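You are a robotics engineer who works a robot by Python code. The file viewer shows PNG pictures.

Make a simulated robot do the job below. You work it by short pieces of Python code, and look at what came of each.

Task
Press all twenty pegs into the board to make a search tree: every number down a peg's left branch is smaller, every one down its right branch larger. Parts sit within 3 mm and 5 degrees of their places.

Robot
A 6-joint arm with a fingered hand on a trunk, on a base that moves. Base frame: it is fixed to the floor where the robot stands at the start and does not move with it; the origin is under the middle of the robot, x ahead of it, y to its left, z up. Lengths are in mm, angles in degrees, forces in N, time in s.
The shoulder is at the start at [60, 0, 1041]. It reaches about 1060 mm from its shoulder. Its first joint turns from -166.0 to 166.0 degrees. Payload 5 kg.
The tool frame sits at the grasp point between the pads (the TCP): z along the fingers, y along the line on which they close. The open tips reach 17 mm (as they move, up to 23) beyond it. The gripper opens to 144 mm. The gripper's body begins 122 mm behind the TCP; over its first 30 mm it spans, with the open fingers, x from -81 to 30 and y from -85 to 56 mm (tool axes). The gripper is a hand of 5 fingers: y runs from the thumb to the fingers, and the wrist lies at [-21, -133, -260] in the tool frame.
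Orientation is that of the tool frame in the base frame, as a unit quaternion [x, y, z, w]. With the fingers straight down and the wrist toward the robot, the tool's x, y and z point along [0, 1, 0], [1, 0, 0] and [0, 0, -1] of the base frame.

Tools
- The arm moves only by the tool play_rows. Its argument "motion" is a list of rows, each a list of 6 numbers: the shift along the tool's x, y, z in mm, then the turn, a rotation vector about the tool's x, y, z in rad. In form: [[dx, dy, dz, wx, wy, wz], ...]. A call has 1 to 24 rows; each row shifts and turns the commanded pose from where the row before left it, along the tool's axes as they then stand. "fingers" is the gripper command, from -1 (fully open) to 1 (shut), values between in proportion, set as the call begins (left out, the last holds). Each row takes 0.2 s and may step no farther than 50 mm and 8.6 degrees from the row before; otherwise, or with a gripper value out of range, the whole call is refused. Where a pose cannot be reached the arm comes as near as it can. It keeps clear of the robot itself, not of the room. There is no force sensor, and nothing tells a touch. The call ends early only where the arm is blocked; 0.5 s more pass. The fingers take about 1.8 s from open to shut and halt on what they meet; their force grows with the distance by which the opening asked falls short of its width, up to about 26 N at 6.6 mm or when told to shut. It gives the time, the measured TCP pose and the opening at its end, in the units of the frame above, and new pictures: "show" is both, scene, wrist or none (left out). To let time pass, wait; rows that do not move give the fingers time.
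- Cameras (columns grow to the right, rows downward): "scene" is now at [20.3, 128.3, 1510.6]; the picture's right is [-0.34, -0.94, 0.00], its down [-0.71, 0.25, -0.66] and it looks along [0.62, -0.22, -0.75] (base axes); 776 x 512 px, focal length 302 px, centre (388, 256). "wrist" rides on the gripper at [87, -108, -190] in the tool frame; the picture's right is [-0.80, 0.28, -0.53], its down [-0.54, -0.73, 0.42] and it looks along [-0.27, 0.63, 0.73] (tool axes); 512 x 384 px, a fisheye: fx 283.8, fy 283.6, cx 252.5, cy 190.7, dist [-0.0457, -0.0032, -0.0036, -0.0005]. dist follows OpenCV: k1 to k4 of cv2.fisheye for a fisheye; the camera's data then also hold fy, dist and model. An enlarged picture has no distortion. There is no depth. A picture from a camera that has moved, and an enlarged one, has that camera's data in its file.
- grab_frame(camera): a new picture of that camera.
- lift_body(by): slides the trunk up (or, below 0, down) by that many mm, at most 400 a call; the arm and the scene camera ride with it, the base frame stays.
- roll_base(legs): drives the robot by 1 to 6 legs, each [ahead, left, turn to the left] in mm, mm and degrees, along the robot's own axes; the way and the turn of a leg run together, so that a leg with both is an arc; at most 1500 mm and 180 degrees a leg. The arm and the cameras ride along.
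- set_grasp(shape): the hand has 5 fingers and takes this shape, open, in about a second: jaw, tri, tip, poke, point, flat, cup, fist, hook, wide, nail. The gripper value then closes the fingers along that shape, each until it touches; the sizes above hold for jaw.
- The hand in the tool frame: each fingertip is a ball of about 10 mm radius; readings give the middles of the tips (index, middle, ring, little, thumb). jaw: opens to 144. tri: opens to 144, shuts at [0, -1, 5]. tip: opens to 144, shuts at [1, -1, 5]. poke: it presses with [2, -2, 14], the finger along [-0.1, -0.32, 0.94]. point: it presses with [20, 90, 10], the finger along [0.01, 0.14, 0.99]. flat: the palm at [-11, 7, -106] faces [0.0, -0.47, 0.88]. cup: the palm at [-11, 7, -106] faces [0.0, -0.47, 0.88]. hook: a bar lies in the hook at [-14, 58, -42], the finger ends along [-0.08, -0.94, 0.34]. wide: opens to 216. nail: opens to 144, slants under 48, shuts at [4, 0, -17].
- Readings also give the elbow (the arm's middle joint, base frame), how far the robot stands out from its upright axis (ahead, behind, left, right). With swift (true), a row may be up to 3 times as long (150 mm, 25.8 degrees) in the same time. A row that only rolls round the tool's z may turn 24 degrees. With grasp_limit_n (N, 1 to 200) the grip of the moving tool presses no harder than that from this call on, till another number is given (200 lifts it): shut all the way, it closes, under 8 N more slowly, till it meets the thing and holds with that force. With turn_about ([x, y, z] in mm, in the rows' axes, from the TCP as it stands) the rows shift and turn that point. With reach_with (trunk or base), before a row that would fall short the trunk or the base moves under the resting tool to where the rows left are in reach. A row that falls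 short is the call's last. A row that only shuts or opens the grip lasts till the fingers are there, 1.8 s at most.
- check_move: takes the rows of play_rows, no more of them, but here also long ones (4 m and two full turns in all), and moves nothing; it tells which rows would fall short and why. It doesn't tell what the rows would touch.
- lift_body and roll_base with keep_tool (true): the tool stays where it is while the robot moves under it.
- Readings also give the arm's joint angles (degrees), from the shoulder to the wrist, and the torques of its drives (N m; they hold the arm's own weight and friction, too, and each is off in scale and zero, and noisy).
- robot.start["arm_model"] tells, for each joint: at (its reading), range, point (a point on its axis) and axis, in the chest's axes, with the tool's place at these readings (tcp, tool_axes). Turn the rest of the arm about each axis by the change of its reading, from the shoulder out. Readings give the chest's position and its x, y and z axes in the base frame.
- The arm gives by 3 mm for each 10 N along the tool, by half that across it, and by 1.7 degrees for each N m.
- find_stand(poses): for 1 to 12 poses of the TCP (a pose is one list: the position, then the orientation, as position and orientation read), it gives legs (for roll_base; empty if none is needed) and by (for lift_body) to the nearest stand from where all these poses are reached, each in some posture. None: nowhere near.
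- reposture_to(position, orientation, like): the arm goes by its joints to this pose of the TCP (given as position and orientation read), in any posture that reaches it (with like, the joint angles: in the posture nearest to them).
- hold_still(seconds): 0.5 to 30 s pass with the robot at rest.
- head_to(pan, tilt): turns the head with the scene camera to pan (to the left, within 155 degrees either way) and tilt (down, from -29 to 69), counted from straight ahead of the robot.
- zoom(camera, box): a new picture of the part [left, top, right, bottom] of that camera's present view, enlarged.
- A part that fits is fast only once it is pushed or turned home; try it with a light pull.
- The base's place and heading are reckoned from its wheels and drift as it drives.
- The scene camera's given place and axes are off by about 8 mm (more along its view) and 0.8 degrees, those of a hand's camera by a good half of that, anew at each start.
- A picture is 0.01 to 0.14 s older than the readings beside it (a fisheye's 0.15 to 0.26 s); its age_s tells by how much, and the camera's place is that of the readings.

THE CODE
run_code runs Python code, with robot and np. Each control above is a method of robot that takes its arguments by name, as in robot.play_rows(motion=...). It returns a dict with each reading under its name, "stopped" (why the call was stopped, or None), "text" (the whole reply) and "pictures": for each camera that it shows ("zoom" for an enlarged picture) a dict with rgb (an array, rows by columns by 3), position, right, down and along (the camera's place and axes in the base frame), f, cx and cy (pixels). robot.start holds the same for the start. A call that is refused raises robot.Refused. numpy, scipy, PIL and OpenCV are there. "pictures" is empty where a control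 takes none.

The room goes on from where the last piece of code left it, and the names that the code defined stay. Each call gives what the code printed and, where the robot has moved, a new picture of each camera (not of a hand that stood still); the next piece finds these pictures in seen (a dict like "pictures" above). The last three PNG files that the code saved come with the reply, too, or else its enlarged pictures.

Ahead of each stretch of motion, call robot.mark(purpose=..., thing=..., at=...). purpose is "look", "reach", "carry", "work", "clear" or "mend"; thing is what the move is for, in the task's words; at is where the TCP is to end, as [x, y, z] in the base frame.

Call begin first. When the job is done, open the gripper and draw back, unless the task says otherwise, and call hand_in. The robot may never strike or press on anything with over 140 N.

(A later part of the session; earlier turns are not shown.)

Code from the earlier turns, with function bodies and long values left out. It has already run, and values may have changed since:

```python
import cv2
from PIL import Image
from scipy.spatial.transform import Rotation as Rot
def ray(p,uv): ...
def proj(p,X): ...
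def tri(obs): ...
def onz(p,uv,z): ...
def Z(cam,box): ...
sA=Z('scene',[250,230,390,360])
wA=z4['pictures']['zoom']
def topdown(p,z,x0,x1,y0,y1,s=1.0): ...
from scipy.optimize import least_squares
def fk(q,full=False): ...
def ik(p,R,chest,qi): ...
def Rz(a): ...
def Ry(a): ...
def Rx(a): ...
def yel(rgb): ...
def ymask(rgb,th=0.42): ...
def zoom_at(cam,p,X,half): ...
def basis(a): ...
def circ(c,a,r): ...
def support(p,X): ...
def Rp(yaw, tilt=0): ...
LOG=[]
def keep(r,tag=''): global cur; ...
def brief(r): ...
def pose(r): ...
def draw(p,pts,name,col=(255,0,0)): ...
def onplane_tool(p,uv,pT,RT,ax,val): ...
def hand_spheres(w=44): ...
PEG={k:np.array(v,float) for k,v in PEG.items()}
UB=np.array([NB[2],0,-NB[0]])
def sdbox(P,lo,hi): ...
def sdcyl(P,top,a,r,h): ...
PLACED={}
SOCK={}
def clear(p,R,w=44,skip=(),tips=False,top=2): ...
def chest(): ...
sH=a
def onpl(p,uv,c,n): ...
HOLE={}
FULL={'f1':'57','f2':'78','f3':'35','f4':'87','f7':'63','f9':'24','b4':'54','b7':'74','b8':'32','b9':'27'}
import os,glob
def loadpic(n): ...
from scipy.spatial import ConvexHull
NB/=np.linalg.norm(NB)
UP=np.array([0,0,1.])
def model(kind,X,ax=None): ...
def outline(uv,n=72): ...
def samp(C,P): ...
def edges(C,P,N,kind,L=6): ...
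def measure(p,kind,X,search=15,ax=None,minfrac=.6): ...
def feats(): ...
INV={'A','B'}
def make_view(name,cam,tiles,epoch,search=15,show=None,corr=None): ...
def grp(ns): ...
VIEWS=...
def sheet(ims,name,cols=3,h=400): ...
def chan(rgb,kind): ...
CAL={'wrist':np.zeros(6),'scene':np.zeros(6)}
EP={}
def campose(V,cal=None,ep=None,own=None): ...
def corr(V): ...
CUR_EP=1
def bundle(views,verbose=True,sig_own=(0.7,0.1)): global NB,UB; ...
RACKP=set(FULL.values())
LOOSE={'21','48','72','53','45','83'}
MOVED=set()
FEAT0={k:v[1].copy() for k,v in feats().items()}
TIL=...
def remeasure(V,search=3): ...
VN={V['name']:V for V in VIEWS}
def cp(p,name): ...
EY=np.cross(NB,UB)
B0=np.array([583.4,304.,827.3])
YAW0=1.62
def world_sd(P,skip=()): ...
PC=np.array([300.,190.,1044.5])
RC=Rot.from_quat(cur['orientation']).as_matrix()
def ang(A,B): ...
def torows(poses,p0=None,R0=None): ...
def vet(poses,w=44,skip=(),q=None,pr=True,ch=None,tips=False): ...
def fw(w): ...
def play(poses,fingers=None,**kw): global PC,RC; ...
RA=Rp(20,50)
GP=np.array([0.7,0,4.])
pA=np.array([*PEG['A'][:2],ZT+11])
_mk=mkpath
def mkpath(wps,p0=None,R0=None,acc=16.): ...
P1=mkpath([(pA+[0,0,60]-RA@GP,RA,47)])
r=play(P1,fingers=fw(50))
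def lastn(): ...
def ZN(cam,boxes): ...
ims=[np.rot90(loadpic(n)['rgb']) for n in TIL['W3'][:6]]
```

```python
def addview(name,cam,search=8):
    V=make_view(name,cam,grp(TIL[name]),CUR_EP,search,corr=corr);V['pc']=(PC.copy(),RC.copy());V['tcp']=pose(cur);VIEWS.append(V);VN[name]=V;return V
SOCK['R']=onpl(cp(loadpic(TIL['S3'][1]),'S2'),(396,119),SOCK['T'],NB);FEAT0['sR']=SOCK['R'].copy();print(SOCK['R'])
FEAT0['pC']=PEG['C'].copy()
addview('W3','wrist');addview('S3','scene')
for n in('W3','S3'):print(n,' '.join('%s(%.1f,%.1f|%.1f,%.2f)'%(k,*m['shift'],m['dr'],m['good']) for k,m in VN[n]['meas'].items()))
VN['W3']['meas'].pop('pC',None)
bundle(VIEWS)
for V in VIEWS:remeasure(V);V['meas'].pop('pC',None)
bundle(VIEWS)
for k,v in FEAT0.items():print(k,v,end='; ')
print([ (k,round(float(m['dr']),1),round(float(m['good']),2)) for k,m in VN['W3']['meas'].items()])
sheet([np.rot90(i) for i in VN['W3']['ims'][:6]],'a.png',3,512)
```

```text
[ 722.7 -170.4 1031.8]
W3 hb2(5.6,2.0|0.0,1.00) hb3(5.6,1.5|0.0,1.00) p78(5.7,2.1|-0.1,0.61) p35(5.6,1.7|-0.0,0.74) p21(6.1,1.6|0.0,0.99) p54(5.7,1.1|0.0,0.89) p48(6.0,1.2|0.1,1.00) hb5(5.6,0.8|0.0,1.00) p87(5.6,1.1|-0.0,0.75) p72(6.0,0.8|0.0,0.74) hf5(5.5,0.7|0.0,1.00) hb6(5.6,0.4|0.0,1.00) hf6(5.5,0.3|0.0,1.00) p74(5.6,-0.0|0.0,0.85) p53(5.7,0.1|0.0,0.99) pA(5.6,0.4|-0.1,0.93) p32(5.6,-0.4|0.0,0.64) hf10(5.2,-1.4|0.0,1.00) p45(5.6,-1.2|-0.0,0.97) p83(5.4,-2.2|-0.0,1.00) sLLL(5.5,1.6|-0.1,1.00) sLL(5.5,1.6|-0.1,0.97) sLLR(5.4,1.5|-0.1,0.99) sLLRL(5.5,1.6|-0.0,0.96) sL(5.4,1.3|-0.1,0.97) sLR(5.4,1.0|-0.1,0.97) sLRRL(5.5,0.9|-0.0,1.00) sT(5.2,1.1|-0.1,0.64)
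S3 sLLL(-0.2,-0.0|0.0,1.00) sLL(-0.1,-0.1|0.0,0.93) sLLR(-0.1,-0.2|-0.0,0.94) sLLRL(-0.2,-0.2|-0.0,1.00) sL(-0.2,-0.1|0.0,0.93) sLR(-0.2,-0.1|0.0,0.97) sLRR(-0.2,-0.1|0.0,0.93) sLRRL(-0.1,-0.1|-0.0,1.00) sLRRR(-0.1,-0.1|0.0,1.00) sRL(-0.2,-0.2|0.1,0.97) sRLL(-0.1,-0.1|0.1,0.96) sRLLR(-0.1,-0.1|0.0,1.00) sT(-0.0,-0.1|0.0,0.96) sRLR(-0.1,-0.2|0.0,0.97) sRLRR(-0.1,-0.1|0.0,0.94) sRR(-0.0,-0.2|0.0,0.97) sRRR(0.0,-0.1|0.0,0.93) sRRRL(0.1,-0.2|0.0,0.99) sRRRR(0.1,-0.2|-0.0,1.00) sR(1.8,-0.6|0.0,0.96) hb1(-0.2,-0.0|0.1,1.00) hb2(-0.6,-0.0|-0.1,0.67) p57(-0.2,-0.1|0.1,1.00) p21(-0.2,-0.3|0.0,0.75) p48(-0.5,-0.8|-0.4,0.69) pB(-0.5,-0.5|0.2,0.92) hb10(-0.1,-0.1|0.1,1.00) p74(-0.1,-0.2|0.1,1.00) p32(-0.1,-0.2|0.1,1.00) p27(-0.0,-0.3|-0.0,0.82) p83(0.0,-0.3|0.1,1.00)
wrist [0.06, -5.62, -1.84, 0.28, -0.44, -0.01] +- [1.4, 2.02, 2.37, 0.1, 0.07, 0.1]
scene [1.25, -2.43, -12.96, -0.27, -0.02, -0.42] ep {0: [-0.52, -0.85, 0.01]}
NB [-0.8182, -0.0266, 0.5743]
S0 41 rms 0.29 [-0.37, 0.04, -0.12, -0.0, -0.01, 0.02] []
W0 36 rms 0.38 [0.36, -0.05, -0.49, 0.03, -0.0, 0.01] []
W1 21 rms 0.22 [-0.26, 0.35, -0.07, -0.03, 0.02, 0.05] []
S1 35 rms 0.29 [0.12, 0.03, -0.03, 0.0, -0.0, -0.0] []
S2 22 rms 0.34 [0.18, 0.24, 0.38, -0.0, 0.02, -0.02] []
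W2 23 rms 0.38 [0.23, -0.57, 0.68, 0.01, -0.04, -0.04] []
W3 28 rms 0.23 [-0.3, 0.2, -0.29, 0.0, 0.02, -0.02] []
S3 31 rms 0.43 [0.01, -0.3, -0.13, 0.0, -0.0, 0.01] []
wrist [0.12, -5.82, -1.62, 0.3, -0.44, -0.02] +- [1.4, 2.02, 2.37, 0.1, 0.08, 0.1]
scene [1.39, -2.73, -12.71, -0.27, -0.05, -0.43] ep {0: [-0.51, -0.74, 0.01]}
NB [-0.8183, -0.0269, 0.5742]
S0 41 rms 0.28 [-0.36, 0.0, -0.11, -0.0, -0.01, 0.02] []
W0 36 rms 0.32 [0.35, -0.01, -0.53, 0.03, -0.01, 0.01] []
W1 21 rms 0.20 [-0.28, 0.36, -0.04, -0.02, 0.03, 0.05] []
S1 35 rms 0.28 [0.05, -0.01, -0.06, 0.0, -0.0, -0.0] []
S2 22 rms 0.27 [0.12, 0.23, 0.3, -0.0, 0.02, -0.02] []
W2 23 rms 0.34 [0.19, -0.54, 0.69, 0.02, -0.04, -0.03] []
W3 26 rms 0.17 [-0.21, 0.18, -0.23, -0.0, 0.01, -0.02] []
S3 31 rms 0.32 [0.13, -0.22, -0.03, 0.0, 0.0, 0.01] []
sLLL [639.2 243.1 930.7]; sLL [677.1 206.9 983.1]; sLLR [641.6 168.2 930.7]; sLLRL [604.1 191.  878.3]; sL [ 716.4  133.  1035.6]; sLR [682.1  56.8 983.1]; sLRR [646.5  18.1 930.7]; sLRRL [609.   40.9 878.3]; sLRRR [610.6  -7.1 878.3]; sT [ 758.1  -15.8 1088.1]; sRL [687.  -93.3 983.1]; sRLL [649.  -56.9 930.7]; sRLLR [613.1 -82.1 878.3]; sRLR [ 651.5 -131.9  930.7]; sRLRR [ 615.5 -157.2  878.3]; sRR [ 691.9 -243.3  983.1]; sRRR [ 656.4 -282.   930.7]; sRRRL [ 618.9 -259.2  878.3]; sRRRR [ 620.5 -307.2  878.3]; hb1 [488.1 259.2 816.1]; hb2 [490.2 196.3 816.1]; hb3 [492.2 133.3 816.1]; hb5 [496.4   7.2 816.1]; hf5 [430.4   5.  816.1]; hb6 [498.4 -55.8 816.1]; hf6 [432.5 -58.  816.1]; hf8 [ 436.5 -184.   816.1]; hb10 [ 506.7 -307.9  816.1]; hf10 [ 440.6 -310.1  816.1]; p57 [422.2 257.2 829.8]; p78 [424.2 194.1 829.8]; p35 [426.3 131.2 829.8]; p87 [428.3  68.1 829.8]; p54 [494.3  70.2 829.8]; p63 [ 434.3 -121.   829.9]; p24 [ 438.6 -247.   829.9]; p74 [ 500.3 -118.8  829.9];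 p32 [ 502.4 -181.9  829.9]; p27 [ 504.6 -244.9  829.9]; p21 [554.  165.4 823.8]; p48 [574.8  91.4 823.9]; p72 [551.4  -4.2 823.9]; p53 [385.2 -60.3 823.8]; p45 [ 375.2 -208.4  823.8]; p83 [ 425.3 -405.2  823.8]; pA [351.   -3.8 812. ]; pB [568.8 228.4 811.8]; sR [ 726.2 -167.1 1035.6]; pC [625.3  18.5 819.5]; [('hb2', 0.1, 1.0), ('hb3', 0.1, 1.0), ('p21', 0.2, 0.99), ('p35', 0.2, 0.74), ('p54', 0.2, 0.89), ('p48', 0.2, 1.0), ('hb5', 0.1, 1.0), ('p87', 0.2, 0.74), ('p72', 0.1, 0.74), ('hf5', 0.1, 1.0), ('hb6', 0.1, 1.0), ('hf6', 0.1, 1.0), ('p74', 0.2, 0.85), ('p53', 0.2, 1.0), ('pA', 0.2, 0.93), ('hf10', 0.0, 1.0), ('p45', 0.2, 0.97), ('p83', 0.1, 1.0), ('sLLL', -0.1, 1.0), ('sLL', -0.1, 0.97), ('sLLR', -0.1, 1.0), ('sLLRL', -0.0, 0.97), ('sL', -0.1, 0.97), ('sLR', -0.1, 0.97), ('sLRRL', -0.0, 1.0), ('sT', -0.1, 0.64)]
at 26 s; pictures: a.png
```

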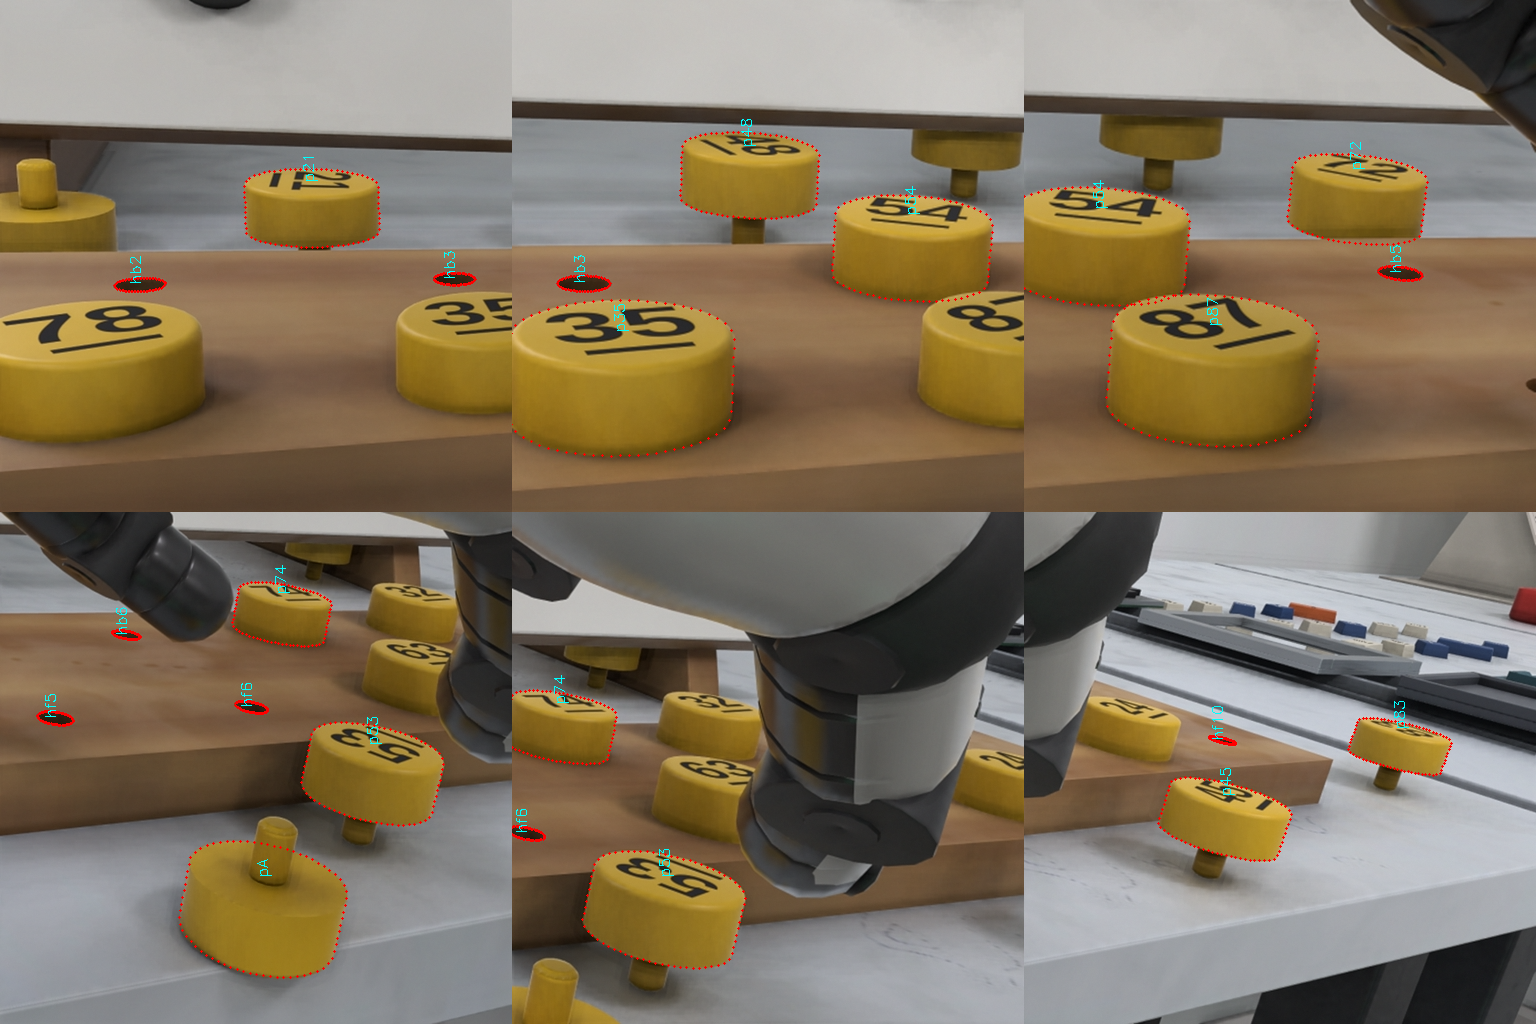

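```python
RPG,HPG,RS,ZT=16.,14.,10.9,798.
def unrot(u,v):return (512-v,u)   # pixel in the rot90 sheet tile -> original tile
T3=[cp(loadpic(n),'W3') for n in TIL['W3']];TS3=[cp(loadpic(n),'S3') for n in TIL['S3']]
bl=tri([(cp(sA,'S0'),(138,226)),(cp(wA,'W0'),(214,18)),(cp(loadpic(61),'W2'),(73,347)),(cp(loadpic(47),'S1'),(91,296)),(TS3[2],(69,236))]);print('BL',bl,(SOCK['LLRL']-bl[0])@NB)
Bf=SOCK['LLRL']-14*NB
def inB(X):return np.array([(X-Bf)@UB,(X-Bf)@np.cross(NB,UB),(X-Bf)@NB])
for i,(u,v1,v2) in [(1,(100,103,119)),(1,(450,118,131)),(2,(100,98,115)),(0,(300,131,145))]:
    e=onpl(T3[i],unrot(u,v1),Bf,NB);k=onpl(T3[i],unrot(u,v2),e,UB);print('edge',e,inB(e),'back corner',k,inB(k))
print('BR',onpl(TS3[3],(431,112),Bf,NB))
print('C',onz(T3[1],unrot(452,196),ZT),onz(T3[2],unrot(134,189),ZT),onz(cp(sH,'S2'),(383,300),ZT),'ref48',onz(cp(sH,'S2'),(195,447),ZT)-PEG['48'])
print('D',onz(T3[4],unrot(86,175),ZT),onz(T3[3],unrot(313,68),ZT),onz(TS3[3],(244,163),ZT))
print('foot R',onz(TS3[3],(303,191),ZT),onz(TS3[3],(327,186),ZT),'foot L',onz(cp(loadpic(60),'W2'),(54,309),ZT))
print('table edge',onz(T3[3],unrot(0,460),ZT),onz(T3[3],unrot(512,400),ZT),onz(T3[5],unrot(0,427),ZT),onz(T3[5],unrot(512,307),ZT),'A',PEG['A'])
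pT,RT=pose(cur);X=np.array(cur['fingertips'])@RT.T+pT
im=T3[3]['rgb'].copy();c=proj(T3[3],X[0])[0];r_=10*T3[3]['f']/((X[0]-T3[3]['position'])@T3[3]['along']);cv2.circle(im,tuple(map(int,c)),int(r_),(255,0,0),1)
im2=T3[4]['rgb'].copy();c=proj(T3[4],X[4])[0];r_=10*T3[4]['f']/((X[4]-T3[4]['position'])@T3[4]['along']);cv2.circle(im2,tuple(map(int,c)),int(r_),(255,0,0),1)
p=cp(loadpic(56),'W2');pT2,RT2=pose(LOG[2][1]);X2=np.array([1.5,81.6,3.6])@RT2.T+pT2;im3=p['rgb'].copy();cv2.circle(im3,tuple(map(int,proj(p,X2)[0])),int(10*p['f']/((X2-p['position'])@p['along'])),(255,0,0),1)
sheet([im,im2,im3],'a.png',3,512)
```

```text
BL (array([584.6, 308.3, 830.6]), [0.6, 0.4, 0.2, 0.3, 0.2]) 14.633968864123048
edge [589.8 122.2 830.4] [-48.7 -68.3   0. ] back corner [598.3 121.5 824.5] [-48.7 -69.2 -10.3]
edge [592.2  34.6 829.6] [ -49.7 -155.9    0. ] back corner [599.9  32.1 824.2] [ -49.7 -158.6   -9.4]
edge [592.3  42.5 830.2] [ -48.9 -148.     0. ] back corner [601.4  39.8 823.9] [ -48.9 -151.   -10.9]
edge [588.4 169.8 830.6] [-48.4 -20.7   0. ] back corner [597.3 170.3 824.4] [-48.4 -20.5 -10.9]
BR [ 605.8 -349.7  830.9]
C [627.7  22.1 798. ] [627.2  22.4 798. ] [625.3  23.3 798. ] ref48 [ -2.3   0.3 -25.9]
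D [ 644.7 -256.1  798. ] [ 642.4 -253.2  798. ] [ 640.4 -253.4  798. ]
foot R [ 603.5 -274.   798. ] [ 603.6 -288.7  798. ] foot L [587.3 247.1 798. ]
table edge [352.5  53.7 798. ] [346.3 -73.6 798. ] [ 355.9 -105.1  798. ] [ 387.7 -445.2  798. ] A [351.   -3.8 812. ]
at 26 s; pictures: a.png
```

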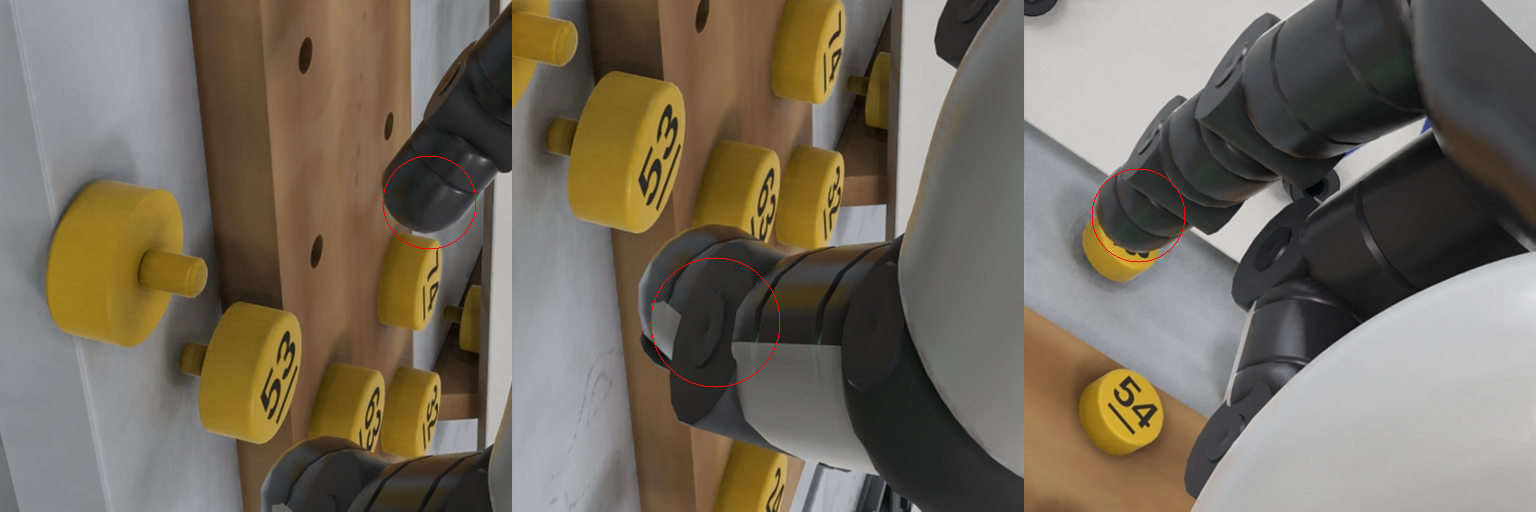

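```python
PEG['C']=np.array([629.8,22.3,823.9]);PEG['D']=np.array([644.,-255,823.9]);MOVED|={'C','D'}
BT=10.5
def setworld():
    global B0,YAW0,RK0,TB0,EY
    EY=np.cross(NB,UB);B0=SOCK['LLRL']-14*NB-48.6*UB+118*EY
    YAW0=np.degrees(np.arctan2(-EY[0],EY[1]));RK0=HOLE['b1']+Rz(YAW0)@[-91,31.5,0];RK0[2]=0;TB0=RK0+Rz(YAW0)@[-57,113,0]
setworld();print(B0,YAW0,RK0,TB0)
def world_sd(P,skip=()):
    Q=(P-RK0)@Rz(YAW0);T=(P-TB0)@Rz(YAW0)
    D={'table':sdbox(T,[0,-1800,ZT-25],[690,0,ZT]),'rack':sdbox(Q,[0,-631,ZT],[116,0,ZT+18])}
    Q=np.stack([(P-B0)@UB,(P-B0)@EY,(P-B0)@NB],1)
    D['board']=sdbox(Q,[0,-659,-BT],[358,0,0])
    T=(P-[B0[0],B0[1],0])@Rz(YAW0)
    D['foot']=np.minimum(sdbox(T,[0,-76,ZT],[150,-61,ZT+28]),sdbox(T,[0,-598,ZT],[150,-583,ZT+28]))
    for k,v in PEG.items():
        if k not in skip: D[k]=np.minimum(sdcyl(P,v,UP,16,14),sdcyl(P,v+[0,0,12*(k in INV)],UP,4,26))
    for k,v in SOCK.items():
        if k not in skip: D['s'+k]=np.minimum(sdcyl(P,v+NB*14,NB,16,14),sdcyl(P,v,NB,11,14)) if k in PLACED else sdcyl(P,v,NB,11,14)
    return D
hp=[];hr=[]
for r_,nm in [(robot.start,'W0'),(LOG[1][1],'W1'),(LOG[2][1],'W2'),(LOG[3][1],'W3')]:
    pT,RT=pose(r_);V=VN[nm];hp.append(RT.T@(V['pos']-pT));hr.append(RT.T@V['R']);print(nm,hp[-1],np.degrees(Rot.from_matrix(hr[0].T@hr[-1]).as_rotvec()).round(2).tolist())
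NOMp=np.mean(hp,0);NOMR=Rot.from_matrix(hr).mean().as_matrix()
def handeye():
    c=CAL['wrist'];return NOMp+NOMR@c[:3],NOMR@Rot.from_rotvec(np.radians(c[3:])).as_matrix()
def vis_tcp(V):
    p,R=campose(V,own=V.get('own'));hp,hR=handeye();RT=R@hR.T;return p-RT@hp,RT
pv,Rv=vis_tcp(VN['W3']);print('visual',pv,'cmd',PC,'dp',pv-PC,'dR',np.degrees(Rot.from_matrix(Rv@RC.T).as_rotvec()).round(2).tolist())
GP=np.array([-0.3,0,5.])
pA=np.array([*PEG['A'][:2],ZT+11.5])
Pd=mkpath([(pA-RA@GP,RA,25)]);vet(Pd,w=50,skip=['A'],tips=True)
for yaw,xy in [(20,(462,-25)),(0,(462,-25)),(10,(452,-22)),(-10,(462,-25)),(-20,(462,-25)),(0,(462,0))]:
    print(yaw,xy,[clear(np.array([*xy,ZT+18+16])-Rp(yaw,t)@GP,Rp(yaw,t),44,['A'],top=1) for t in (-40,-20,0,25,50)])
```

```text
[583.8 308.4 830.5] 1.8850715363142407 [396.1 287.7   0. ] [335.5 398.8   0. ]
W0 [  88.4 -108.7 -191.4] [0.0, 0.0, 0.0]
W1 [  86.3 -108.6 -189.3] [0.1, -0.2, 0.07]
W2 [  87.9 -108.6 -188.6] [0.06, -0.14, 0.04]
W3 [  87.7 -109.3 -188.4] [0.08, -0.05, -0.1]
visual [348.   -6.5 865.3] cmd [347.1  -4.7 868.1] dp [ 0.9 -1.8 -2.8] dR [0.26, -0.18, 0.1]
4 rows; ik err 0.0 max dq [1. 2. 1. 4. 1. 5.] min|J6| 46 end [ -23.   -5.  139. -104.   47.   47.] 
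   clear [(0.8, 'table', 'tip', 3), (10.3, 'rack', 'idx', 3), (19.2, '87', 'idx', 3)]
20 (462, -25) [[(1.0, '74', 'little')], [(27.1, 'rack', 'idx')], [(27.0, 'rack', 'idx')], [(23.1, 'rack', 'idx')], [(15.8, 'rack', 'idx')]]
0 (462, -25) [[(-1.8, '74', 'little')], [(27.1, 'rack', 'idx')], [(27.0, 'rack', 'idx')], [(23.1, 'rack', 'idx')], [(15.8, 'rack', 'idx')]]
10 (452, -22) [[(-1.8, '74', 'little')], [(23.4, '53', 'tip')], [(23.6, '53', 'tip')], [(23.1, 'rack', 'idx')], [(15.8, 'rack', 'idx')]]
-10 (462, -25) [[(3.5, '74', 'little')], [(27.1, 'rack', 'idx')], [(27.0, 'rack', 'idx')], [(23.1, 'rack', 'idx')], [(15.8, 'rack', 'idx')]]
-20 (462, -25) [[(-0.7, '63', 'little')], [(27.1, 'rack', 'idx')], [(27.0, 'rack', 'idx')], [(23.1, 'rack', 'idx')], [(15.8, 'rack', 'idx')]]
0 (462, 0) [[(3.3, '74', 'little')], [(27.1, 'rack', 'idx')], [(27.0, 'rack', 'idx')], [(23.1, 'rack', 'idx')], [(15.8, 'rack', 'idx')]]
at 26 s; pictures: none, as the robot has not moved
```

```python
DP=pv-PC
Pd=mkpath([(pA-RA@GP-DP+[0,0,0.5],RA,22)],acc=12)
robot.mark(purpose='reach',thing='peg lying stem up at the front',at=Pd[-1][0].round().tolist())
r=play(Pd)
TIL['W4']=ZN('wrist',[[205,185,315,295],[225,30,345,150],[300,0,420,120]])
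V=addview('W4','wrist',4)
print(' '.join('%s(%.1f,%.1f|%.1f,%.2f)'%(k,*m['shift'],m['dr'],m['good']) for k,m in V['meas'].items()))
sheet([np.rot90(i) for i in V['ims']],'a.png',3,512)
```

```text
t 27.4 pos [347.9   2.8 815.5] err [-0.8  1.  -0.3] ang 0.21 open 51.2 q [ -23.   -6.  139. -103.   47.   46.] chest z 893.1
hb6(-0.0,-0.0|0.1,0.94) hf6(-0.1,-0.0|0.0,1.00) pA(0.1,0.0|-0.1,0.71) p21(1.6,-0.5|-1.1,0.78) p48(0.4,0.1|-0.2,0.85) sLLL(0.4,0.2|-0.1,1.00) sLL(0.4,0.2|-0.1,0.97) sLLR(0.3,0.3|-0.1,1.00) sLLRL(0.2,0.2|-0.1,1.00) sL(0.5,0.2|-0.1,0.99) sLR(0.3,0.2|-0.1,0.62)
at 27 s; pictures: scene, wrist, a.png
```

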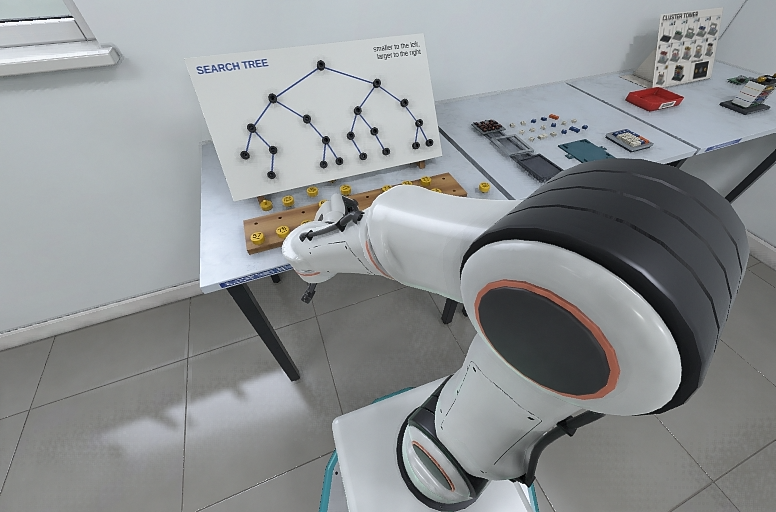

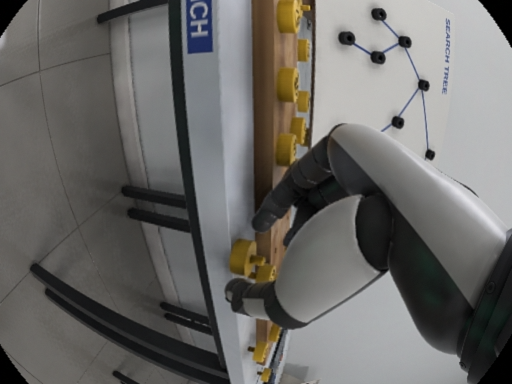

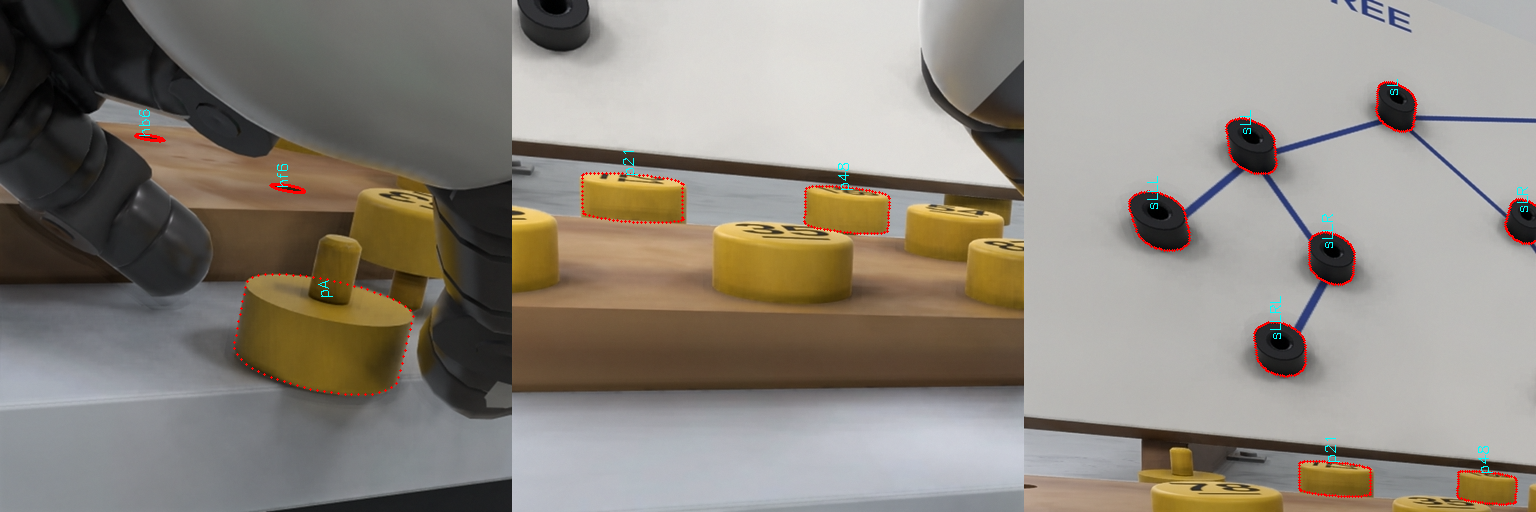

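```python
V['meas'].pop('p21',None);V['meas'].pop('p48',None)
def pnp(V,sig=(2.,.35),pr=True):
    ks=[k for k in V['meas'] if k in FEAT0];X=np.array([FEAT0[k] for k in ks]);n=np.array([V['meas'][k]['n'] for k in ks]);s=np.array([.3 if k[0]=='p' else .15 for k in ks])
    def f(o):
        p,R=campose(V,own=o);c=(X-p)@R;e=(c[:,:2]-n*c[:,2:])/s[:,None]
        return np.r_[(e/(1+(e/3)**2)**.25).ravel(),o[:3]/sig[0],o[3:]/sig[1]]
    r=least_squares(f,np.zeros(6));V['own']=r.x;V['cov']=np.linalg.inv(r.jac.T@r.jac)
    if pr:print('pnp',len(ks),'rms %.2f'%np.sqrt(np.mean(r.fun[:-6]**2)),r.x.round(2).tolist(),'sd',np.sqrt(np.diag(V['cov'])).round(2).tolist())
pnp(V);pv,Rv=vis_tcp(V);print(pv,pv-PC,'peg in tool',Rv.T@(pA-pv))
X=np.array(cur['fingertips'])@Rv.T+pv;print(X[[0,4]])
p=cp(loadpic(TIL['W4'][0]),'W4');im=p['rgb'].copy()
for i in(0,4):
    cv2.circle(im,tuple(map(int,proj(p,X[i])[0])),int(9.5*p['f']/((X[i]-p['position'])@p['along'])),(255,0,0),1);cv2.circle(im,tuple(map(int,proj(p,X[i])[0])),2,(255,0,0),-1)
Image.fromarray(np.rot90(im)).resize((1024,1024)).save('a.png')
```

```text
pnp 9 rms 0.24 [-0.11, 0.62, 0.48, -0.03, 0.1, -0.06] sd [0.15, 0.6, 0.28, 0.03, 0.03, 0.07]
[348.4   1.1 815.6] [-0.2 -0.7 -0.2] peg in tool [1.2 0.7 8.1]
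[[382.9   8.4 811.9]
 [316.2 -14.1 813.2]]
at 27 s; pictures: a.png
```

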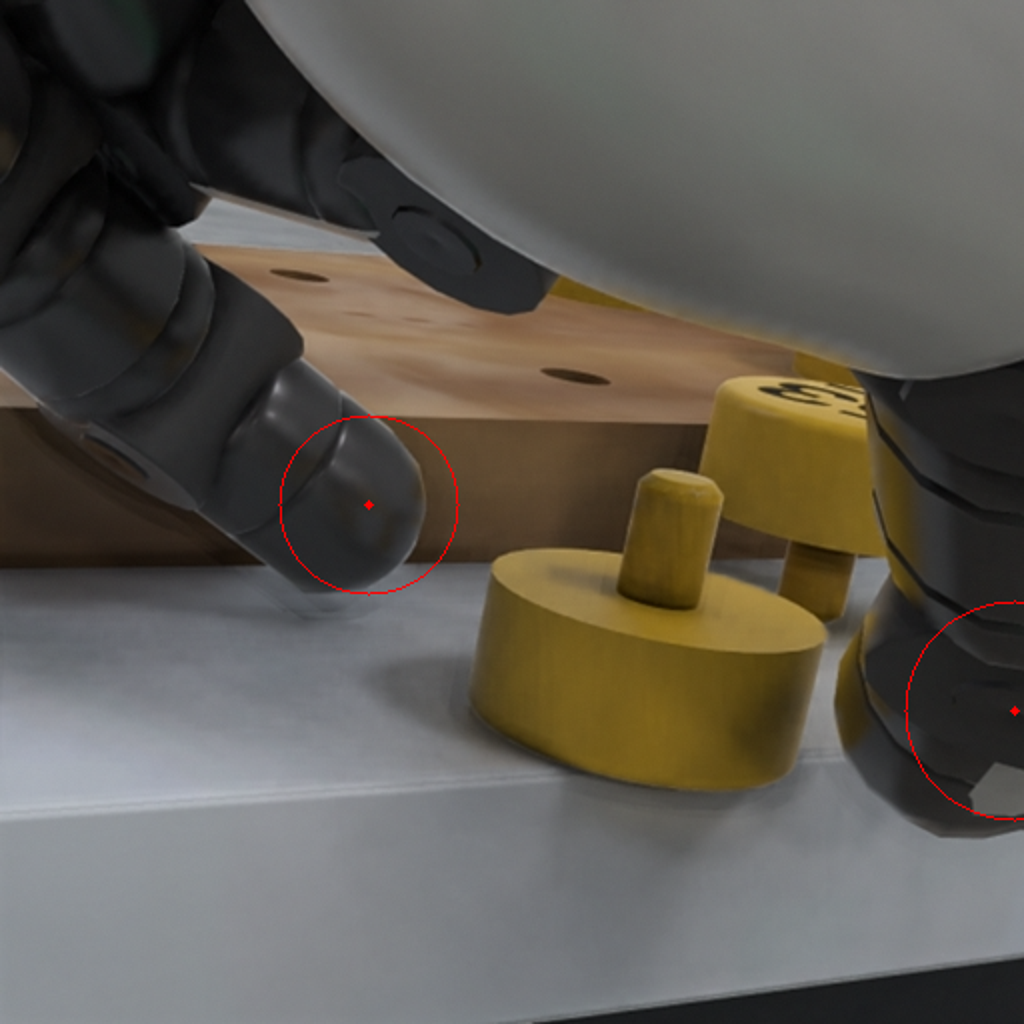

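```python
def nrm(p,uv):return np.array([(uv[0]-p['cx'])/p['f'],(uv[1]-p['cy'])/p['f']])
TIPOBS=[(np.array([-0.3,34.9,6.2]),nrm(p,(260.5,168)),.6),(np.array([1.5,81.6,3.6]),nrm(loadpic(56),(115,210)),1.2)]
def bundle(views,verbose=True,sig_own=(1.,0.12)):
    global NB,UB
    keys=sorted({k for V in views for k in V['meas']})
    X0=np.array([FEAT0[k] for k in keys]);ki={k:i for i,k in enumerate(keys)};nv=len(views);eps=sorted({V['epoch'] for V in views}-{CUR_EP})
    sk=[ki[k] for k in keys if k[0]=='s'];hk=[ki[k] for k in keys if k[0]=='h']
    rk=[ki[k] for k in keys if k[0]=='p' and k[1:] in RACKP];lk=[ki[k] for k in keys if k[0]=='p' and k[1:] in LOOSE]
    LV=[[ki[k] for k in keys if k[0]=='s' and k!='sT' and len(k)==lv+1] for lv in range(1,5)]
    obs=[(np.array([ki[k] for k in V['meas']]),np.array([m['n'] for m in V['meas'].values()]),np.array([.3 if k[0]=='p' else .15 for k in V['meas']])) for V in views]
    def un(x):
        return x[:6],x[6:12],{e:x[12+3*i:15+3*i] for i,e in enumerate(eps)},x[12+3*len(eps):][:6*nv].reshape(nv,6),x[12+3*len(eps)+6*nv:].reshape(-1,3)
    def f(x,det=False):
        cw,cs,ep,own,X=un(x);r=[]
        for V,o,(i,n,s) in zip(views,own,obs):
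            p,R=campose(V,cw if V['cam']=='wrist' else cs,ep.get(V['epoch'],np.zeros(3)),o);c=(X[i]-p)@R
            d=np.c_[n,np.ones(len(n))];e=(c[:,:2]-n*c[:,2:])/np.linalg.norm(d,axis=1)[:,None]**.5/s[:,None]
            r.append((e/(1+(e/3)**2)**.25).ravel())
        if det:return r
        r+=[cw[:3]/3.5,cw[3:]/.4,cs[:3]/7,cs[3:]/.7,(own[:,:3]/sig_own[0]).ravel(),(own[:,3:]/sig_own[1]).ravel(),((X-X0)/40).ravel()]
        hp=NOMp+NOMR@cw[:3];hR=NOMR@Rot.from_rotvec(np.radians(cw[3:])).as_matrix()
        for t,n,s in TIPOBS:c=(t-hp)@hR;r.append((c[:2]-n*c[2])/s)
        for e in ep.values():r.append(e/[6,6,.4])
        for g,s in((hk,.1),(rk,.3),(lk,.3)):
            if g:r.append((X[g,2]-X[g,2].mean())/s)
        S=X[sk];A=np.c_[S[:,1:],np.ones(len(S))];r.append((S[:,0]-A@np.linalg.lstsq(A,S[:,0],rcond=None)[0])/.1)
        for g in LV:
            if len(g)>1:r.append((X[g,2]-X[g,2].mean())/.15)
        return np.concatenate(r)
    x0=np.r_[CAL['wrist'],CAL['scene'],np.ravel([EP.get(e,np.zeros(3)) for e in eps]),np.ravel([V.get('own',np.zeros(6)) for V in views]),X0.ravel()]
    s=least_squares(f,x0,method='lm',max_nfev=len(x0)*25)
    cw,cs,ep,own,X=un(s.x);CAL['wrist']=cw.copy();CAL['scene']=cs.copy();EP.update(ep)
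    for V,o in zip(views,own):V['own']=o.copy()
    sh=(X-X0).mean(0)
    for k in('C','D'):
        if k in PEG:PEG[k]=PEG[k]+sh
    for k,x in zip(keys,X):
        FEAT0[k]=x.copy();D={'s':SOCK,'h':HOLE,'p':PEG}[k[0]]
        if k[1:] in D and not(k[0]=='p' and k[1:] in MOVED):D[k[1:]]=x.copy()
    S=X[sk];n=np.linalg.svd(S-S.mean(0))[2][2];NB=n*np.sign(n[2]);UB=np.cross(NB,np.cross(UP,NB));UB/=np.linalg.norm(UB)
    for h,k in FULL.items():
        if k in PEG and k in RACKP and k not in MOVED:HOLE[h]=np.r_[PEG[k][:2],HOLE['b1'][2]]
    sd=np.sqrt(np.diag(np.linalg.inv(s.jac.T@s.jac)));globals()['ZT']=HOLE['b1'][2]-18;setworld()
    if verbose:
        print('shift',sh,'ZT %.1f'%ZT,'wrist',cw.round(2).tolist(),'+-',sd[:6].round(2).tolist());print('scene',cs.round(2).tolist(),'ep',{k:v.round(2).tolist() for k,v in ep.items()},'NB',NB.round(4).tolist())
        for V,o,r in zip(views,own,f(s.x,True)):
            e=np.abs(r.reshape(-1,2)).max(1);print(V['name'],len(e),'rms %.2f'%np.sqrt(np.mean(r**2)),o.round(2).tolist(),[k for k,z in zip(V['meas'],e) if z>3])
    return s
bundle(VIEWS)
pv,Rv=vis_tcp(V);pA=np.array([*PEG['A'][:2],ZT+11]);print(pv,pv-PC,'peg in tool',Rv.T@(pA-pv),PEG['A'])
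X=np.array(cur['fingertips'])@Rv.T+pv;print(X[[0,4]],'need',pA-X[[0,4]].mean(0))
```

```text
shift [-3.  -0.8  0.6] ZT 798.7 wrist [0.1, -3.13, -3.78, 0.32, -0.47, -0.06] +- [0.59, 0.71, 1.86, 0.1, 0.07, 0.09]
scene [3.58, -1.34, -14.56, -0.27, -0.07, -0.47] ep {0: [-0.53, -0.76, 0.01]} NB [-0.8183, -0.0276, 0.5741]
S0 41 rms 0.28 [-0.52, 0.08, -0.21, -0.0, -0.02, 0.02] []
W0 36 rms 0.32 [0.5, -0.1, -0.52, 0.03, -0.01, 0.01] []
W1 21 rms 0.18 [-0.25, 0.15, -0.16, -0.03, -0.0, 0.05] []
S1 35 rms 0.28 [0.04, -0.04, -0.07, 0.0, -0.01, -0.0] []
S2 22 rms 0.25 [0.18, 0.33, 0.48, -0.01, 0.03, -0.02] []
W2 23 rms 0.33 [0.39, -0.91, 0.87, 0.02, -0.04, -0.03] []
W3 26 rms 0.18 [-0.24, 0.38, -0.54, 0.02, -0.02, 0.0] []
S3 31 rms 0.31 [0.11, -0.38, 0.04, 0.01, 0.01, 0.01] []
W4 9 rms 0.19 [-0.12, 0.51, 0.09, -0.02, 0.05, -0.0] []
[348.6   1.2 815.3] [-0.1 -0.6 -0.5] peg in tool [ 0.9 -2.7  7.7] [347.9  -4.7 812.8]
[[383.1   8.5 811.7]
 [316.4 -14.1 812.8]] need [-1.9 -1.9 -2.5]
at 27 s; pictures: none, as the robot has not moved
```

```python
r=play([(PC+np.array([-1.9,-1.9,-2.9])*t,RC) for t in(.6,1)])
def grip(f=1.,lim=12,n=1):
    r=keep(robot.play_rows(motion=[[0,0,0,0,0,0]]*n,fingers=f,grasp_limit_n=lim));print('t',r['time_s'],'open',r['opening'],'tips',r['fingertips'][0],r['fingertips'][4],'err',np.array(r['position'])-PC,r['stopped']);return r
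r=grip()
a=Z('wrist',[205,205,305,305]);Image.fromarray(np.rot90(a['rgb'])).resize((900,900)).save('a.png')
```

```text
t 28.0 pos [348.6   0.1 814.6] err [1.8 0.2 1.7] ang 0.23 open 51.7 q [ -23.   -6.  139. -104.   46.   47.] chest z 893.1
t 29.9 open 25.8 tips [1.2, 21.6, 5.9] [0.0, -25.0, 3.5] err [ 1.  -1.5  2. ] None
at 30 s; pictures: scene, wrist, a.png
```

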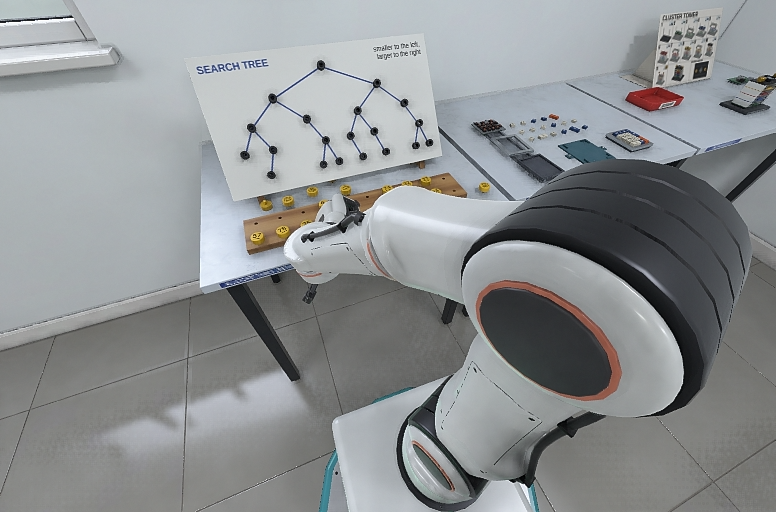

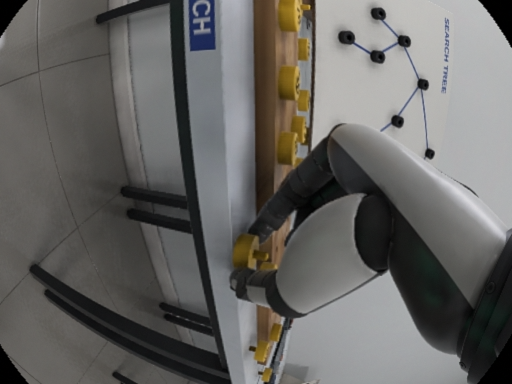

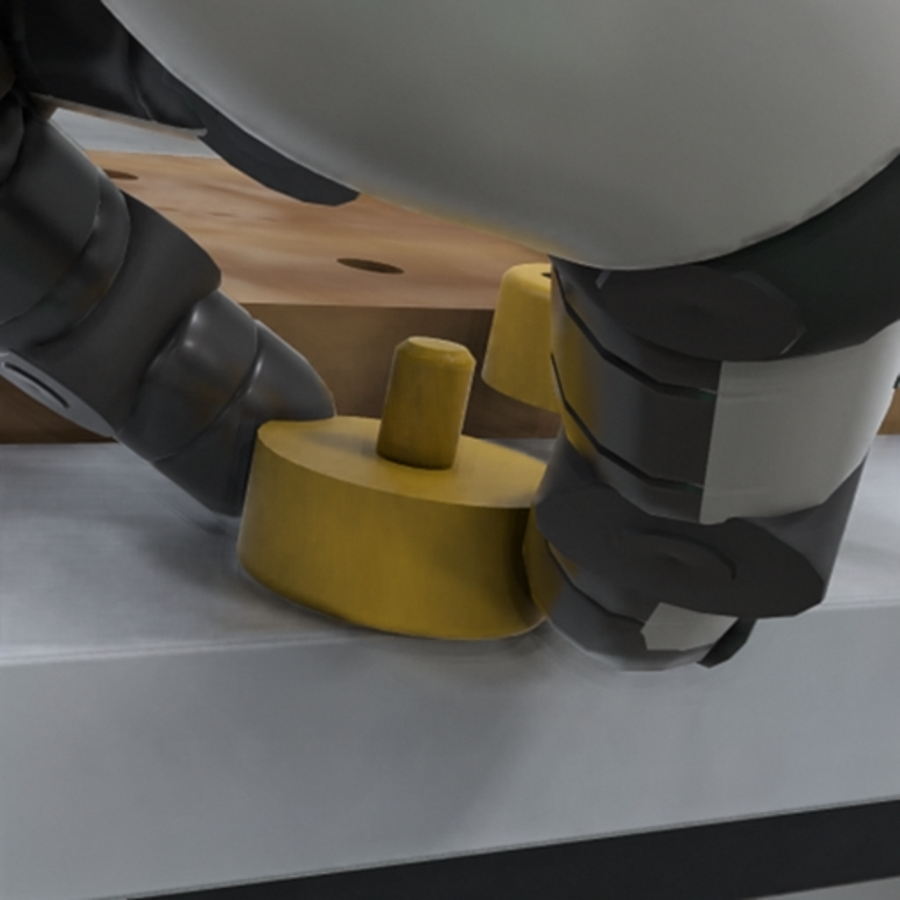

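```python
def toolcam(p):
    hp,hR=handeye();q=dict(p);q.update(position=hp,right=hR[:,0],down=hR[:,1],along=hR[:,2]);return q
def head_pts(c,a):   # c: middle of the number face, a: its outward normal
    return np.vstack([circ(c,a,RPG-1.2),circ(c-a*.35,a,RPG-.35),circ(c-a*1.2,a,RPG),circ(c-a*HPG,a,RPG)])
def stem_pts(c,a):
    return np.vstack([circ(c-a*HPG,a,4),circ(c-a*25.2,a,4),circ(c-a*26,a,3.2)])
def polydist(P,uv):
    eq=ConvexHull(uv).equations;return (P@eq[:,:2].T+eq[:,2]).max(1)
def fitpeg(ps,c,a,sa=8.,sc_=8.,mask=None,name=None,iters=(22,12,7,4),pr=True):
    # ps: pictures with camera data in the frame of c and a
    if isinstance(ps,dict):ps=[ps]
    c0=np.array(c,float);a0=np.array(a,float)/np.linalg.norm(a);e1,e2,_=basis(a0);x=np.zeros(5)
    def ca(x):
        a=a0+np.radians(x[3])*e1+np.radians(x[4])*e2;a/=np.linalg.norm(a);return c0-7*a0+x[:3]+7*a,a
    Cs=[chan(p['rgb'],'p') for p in ps]
    for L in iters:
        c,a=ca(x);E=[]
        for p,C in zip(ps,Cs):
            hu=proj(p,head_pts(c,a));su=proj(p,stem_pts(c,a));sc=p['f']/((c-p['position'])@p['along']);e=[]
            for uv,oth,n in((hu,su,110),(su,hu,50)):
                P,N=outline(uv,n);off,ok=edges(C,P,N,'p',max(3,L*sc/6));ok&=polydist(P,oth)>max(3,L*sc/8);Q=P+off[:,None]*N
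                ok&=np.nan_to_num(samp(C,Q-4*N))>28
                if mask is not None:ok&=~mask(p,Q+3*N)
                e.append(Q[ok])
            E.append((e,sc))
        def f(x):
            c,a=ca(x);r=[]
            for p,(e,sc) in zip(ps,E):
                r.append(polydist(e[0],proj(p,head_pts(c,a)))/sc/.15)
                if len(e[1]):r.append(polydist(e[1],proj(p,stem_pts(c,a)))/sc/.15)
            r=np.concatenate(r);k=max(1.5,L/3);return np.r_[r/(1+(r/k)**2)**.35,x[:3]/sc_,x[3:]/sa]
        s=least_squares(f,x,diff_step=None,x_scale=1.);x=s.x
    c,a=ca(x);sd=np.sqrt(np.diag(np.linalg.inv(s.jac.T@s.jac)))
    if name:
        ims=[]
        for p,(e,sc) in zip(ps,E):
            im=cv2.resize(p['rgb'],None,fx=2,fy=2,interpolation=cv2.INTER_CUBIC)
            for pts in(circ(c-a*.3,a,RPG-.3),circ(c-a*HPG,a,RPG),circ(c-a*26,a,3.5)):
                for q in proj(p,pts)[::2]:cv2.circle(im,(int(2*q[0]),int(2*q[1])),1,(255,0,0),-1)
            for q in np.vstack(e):cv2.circle(im,(int(2*q[0]),int(2*q[1])),2,(0,255,255),-1)
            ims.append(im)
        sheet(ims,name,3,800)
    n=len(s.fun)-5
    if pr:print('peg face',c,'mid',c-7*a,'axis',a.round(3).tolist(),'n',n,'rms %.2f'%np.sqrt(np.mean(s.fun[:-5]**2)),'sd',sd.round(2).tolist())
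    return c,a
def darkmask(p,Q):
    f=cv2.GaussianBlur(p['rgb'],(0,0),1).astype(float);v=np.stack([np.nan_to_num(samp(f[...,i],Q)) for i in range(3)],1)
    return (v.max(1)<85)&(v[:,0]-v[:,2]<22)
up=Rv.T@UP;c0=Rv.T@(np.r_[PEG['A'][:2],ZT]-(pv+[-1.9,-1.9,-1.5]))
cA,aA=fitpeg(toolcam(a),c0,-up,mask=darkmask,name='a.png')
t=np.array(cur['fingertips'])[[0,4]];d=(cA-7*aA)-t.mean(0);print('mid rel pinch: up',d@up,'sideways',d@np.cross(up,[0,1,0]),'tilt',np.degrees(np.arccos(-aA@up)))
```

```text
peg face [ 9.8  0.9 11.2] mid [4.5 1.  6.6] axis [0.755, -0.011, 0.656] n 25 rms 0.23 sd [2.85, 3.03, 5.35, 0.97, 0.56]
mid rel pinch: up -4.202531523434339 sideways 1.0943099240955503 tilt 1.0263255647338076
at 30 s; pictures: a.png
```

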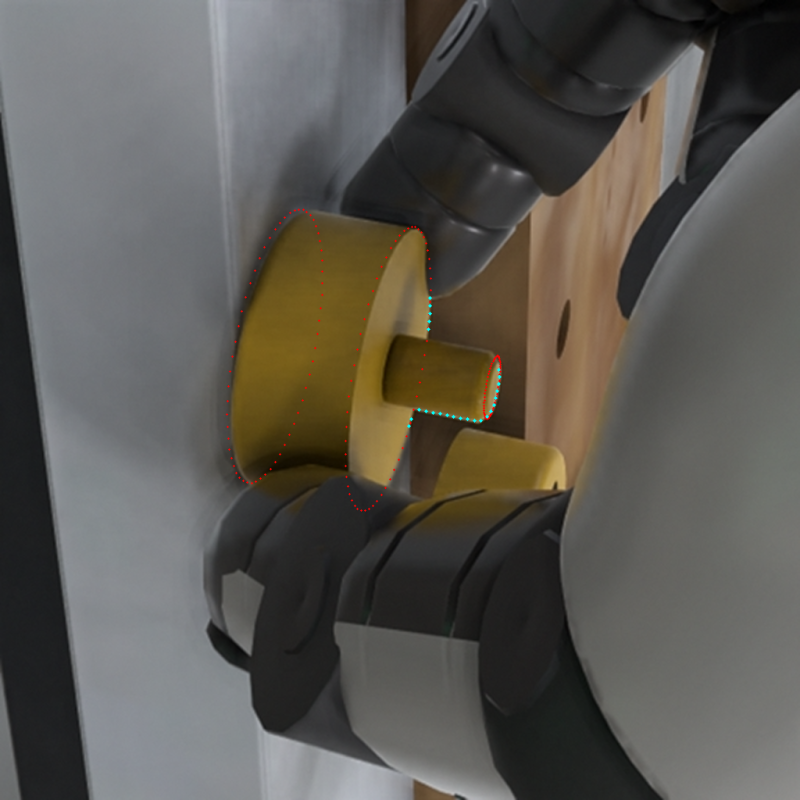

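```python
from matplotlib.path import Path as MPath
```

```text
Traceback (most recent call last):
  File "code41", line 2, in <module>
    from matplotlib.path import Path as MPath
ModuleNotFoundError: No module named 'matplotlib'
at 30 s; pictures: none, as the robot has not moved
```

```python
poly=np.array([(190,570),(212,503),(246,476),(310,456),(378,468),(422,490),(555,480),(595,350),(610,290),(640,180),(800,30),(1200,30),(1200,1200),(190,1200)])*512/800
THUMB=np.array([nrm(a,q) for q in poly],np.float32)
def thumbmask(p,Q):
    n=np.stack([(Q[:,0]-p['cx'])/p['f'],(Q[:,1]-p['cy'])/p['f']],1)
    return np.array([cv2.pointPolygonTest(THUMB,(float(x),float(y)),False)>=0 for x,y in n])
cA,aA=fitpeg(toolcam(a),c0,-up,mask=thumbmask,name='a.png')
d=(cA-7*aA)-t.mean(0);print('mid rel pinch: up',d@up,'sideways',d@np.cross(up,[0,1,0]),'tilt',np.degrees(np.arccos(-aA@up)))
```

```text
peg face [ 8.2  2.8 14.3] mid [2.8 2.8 9.8] axis [0.764, -0.011, 0.645] n 82 rms 0.64 sd [0.2, 0.27, 0.45, 0.17, 0.23]
mid rel pinch: up -4.9704148790227505 sideways -2.4523307052975625 tilt 0.49934528971842873
at 30 s; pictures: a.png
```

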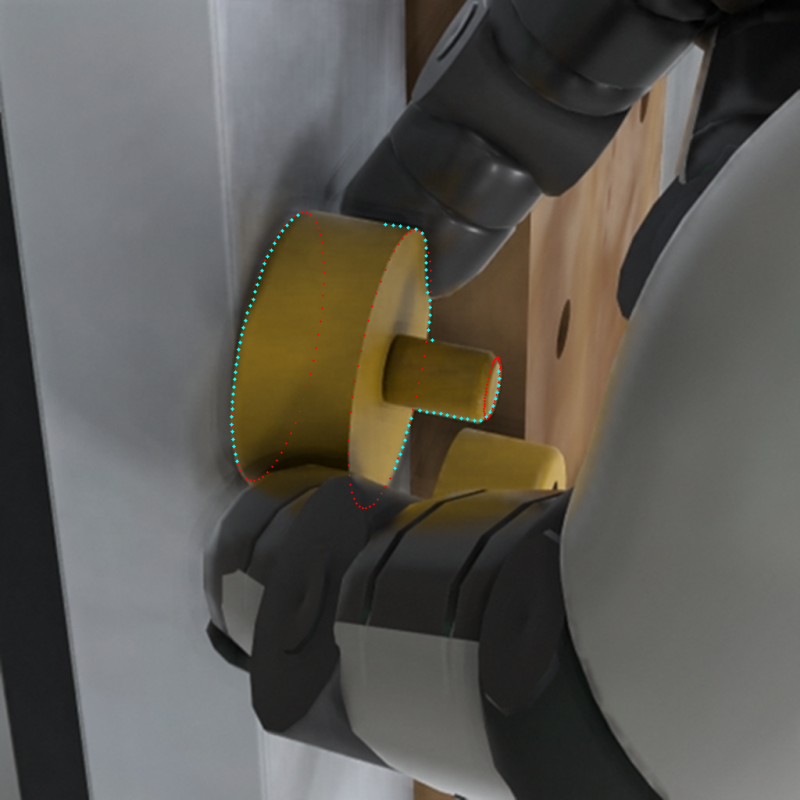

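```python
p=toolcam(a);im=cv2.resize(a['rgb'],None,fx=2,fy=2,interpolation=cv2.INTER_CUBIC);im=(255*(im/255.)**.6).astype(np.uint8)
for x in t:
    c=2*proj(p,x)[0];cv2.circle(im,tuple(map(int,c)),int(2*9.3*p['f']/((x-p['position'])@p['along'])),(255,0,0),1);cv2.circle(im,tuple(map(int,c)),3,(255,0,0),-1)
for s in(1,-1):
    c=2*proj(p,cA-11.5*aA+[0,16*s,0])[0];cv2.circle(im,tuple(map(int,c)),3,(0,255,0),-1)
Image.fromarray(im).save('a.png')
b=zoom_at('scene',seen['scene'],PEG['A'],30);Image.fromarray(b['rgb']).save('b.png')
```

```text
at 30 s; pictures: a.png, b.png
```

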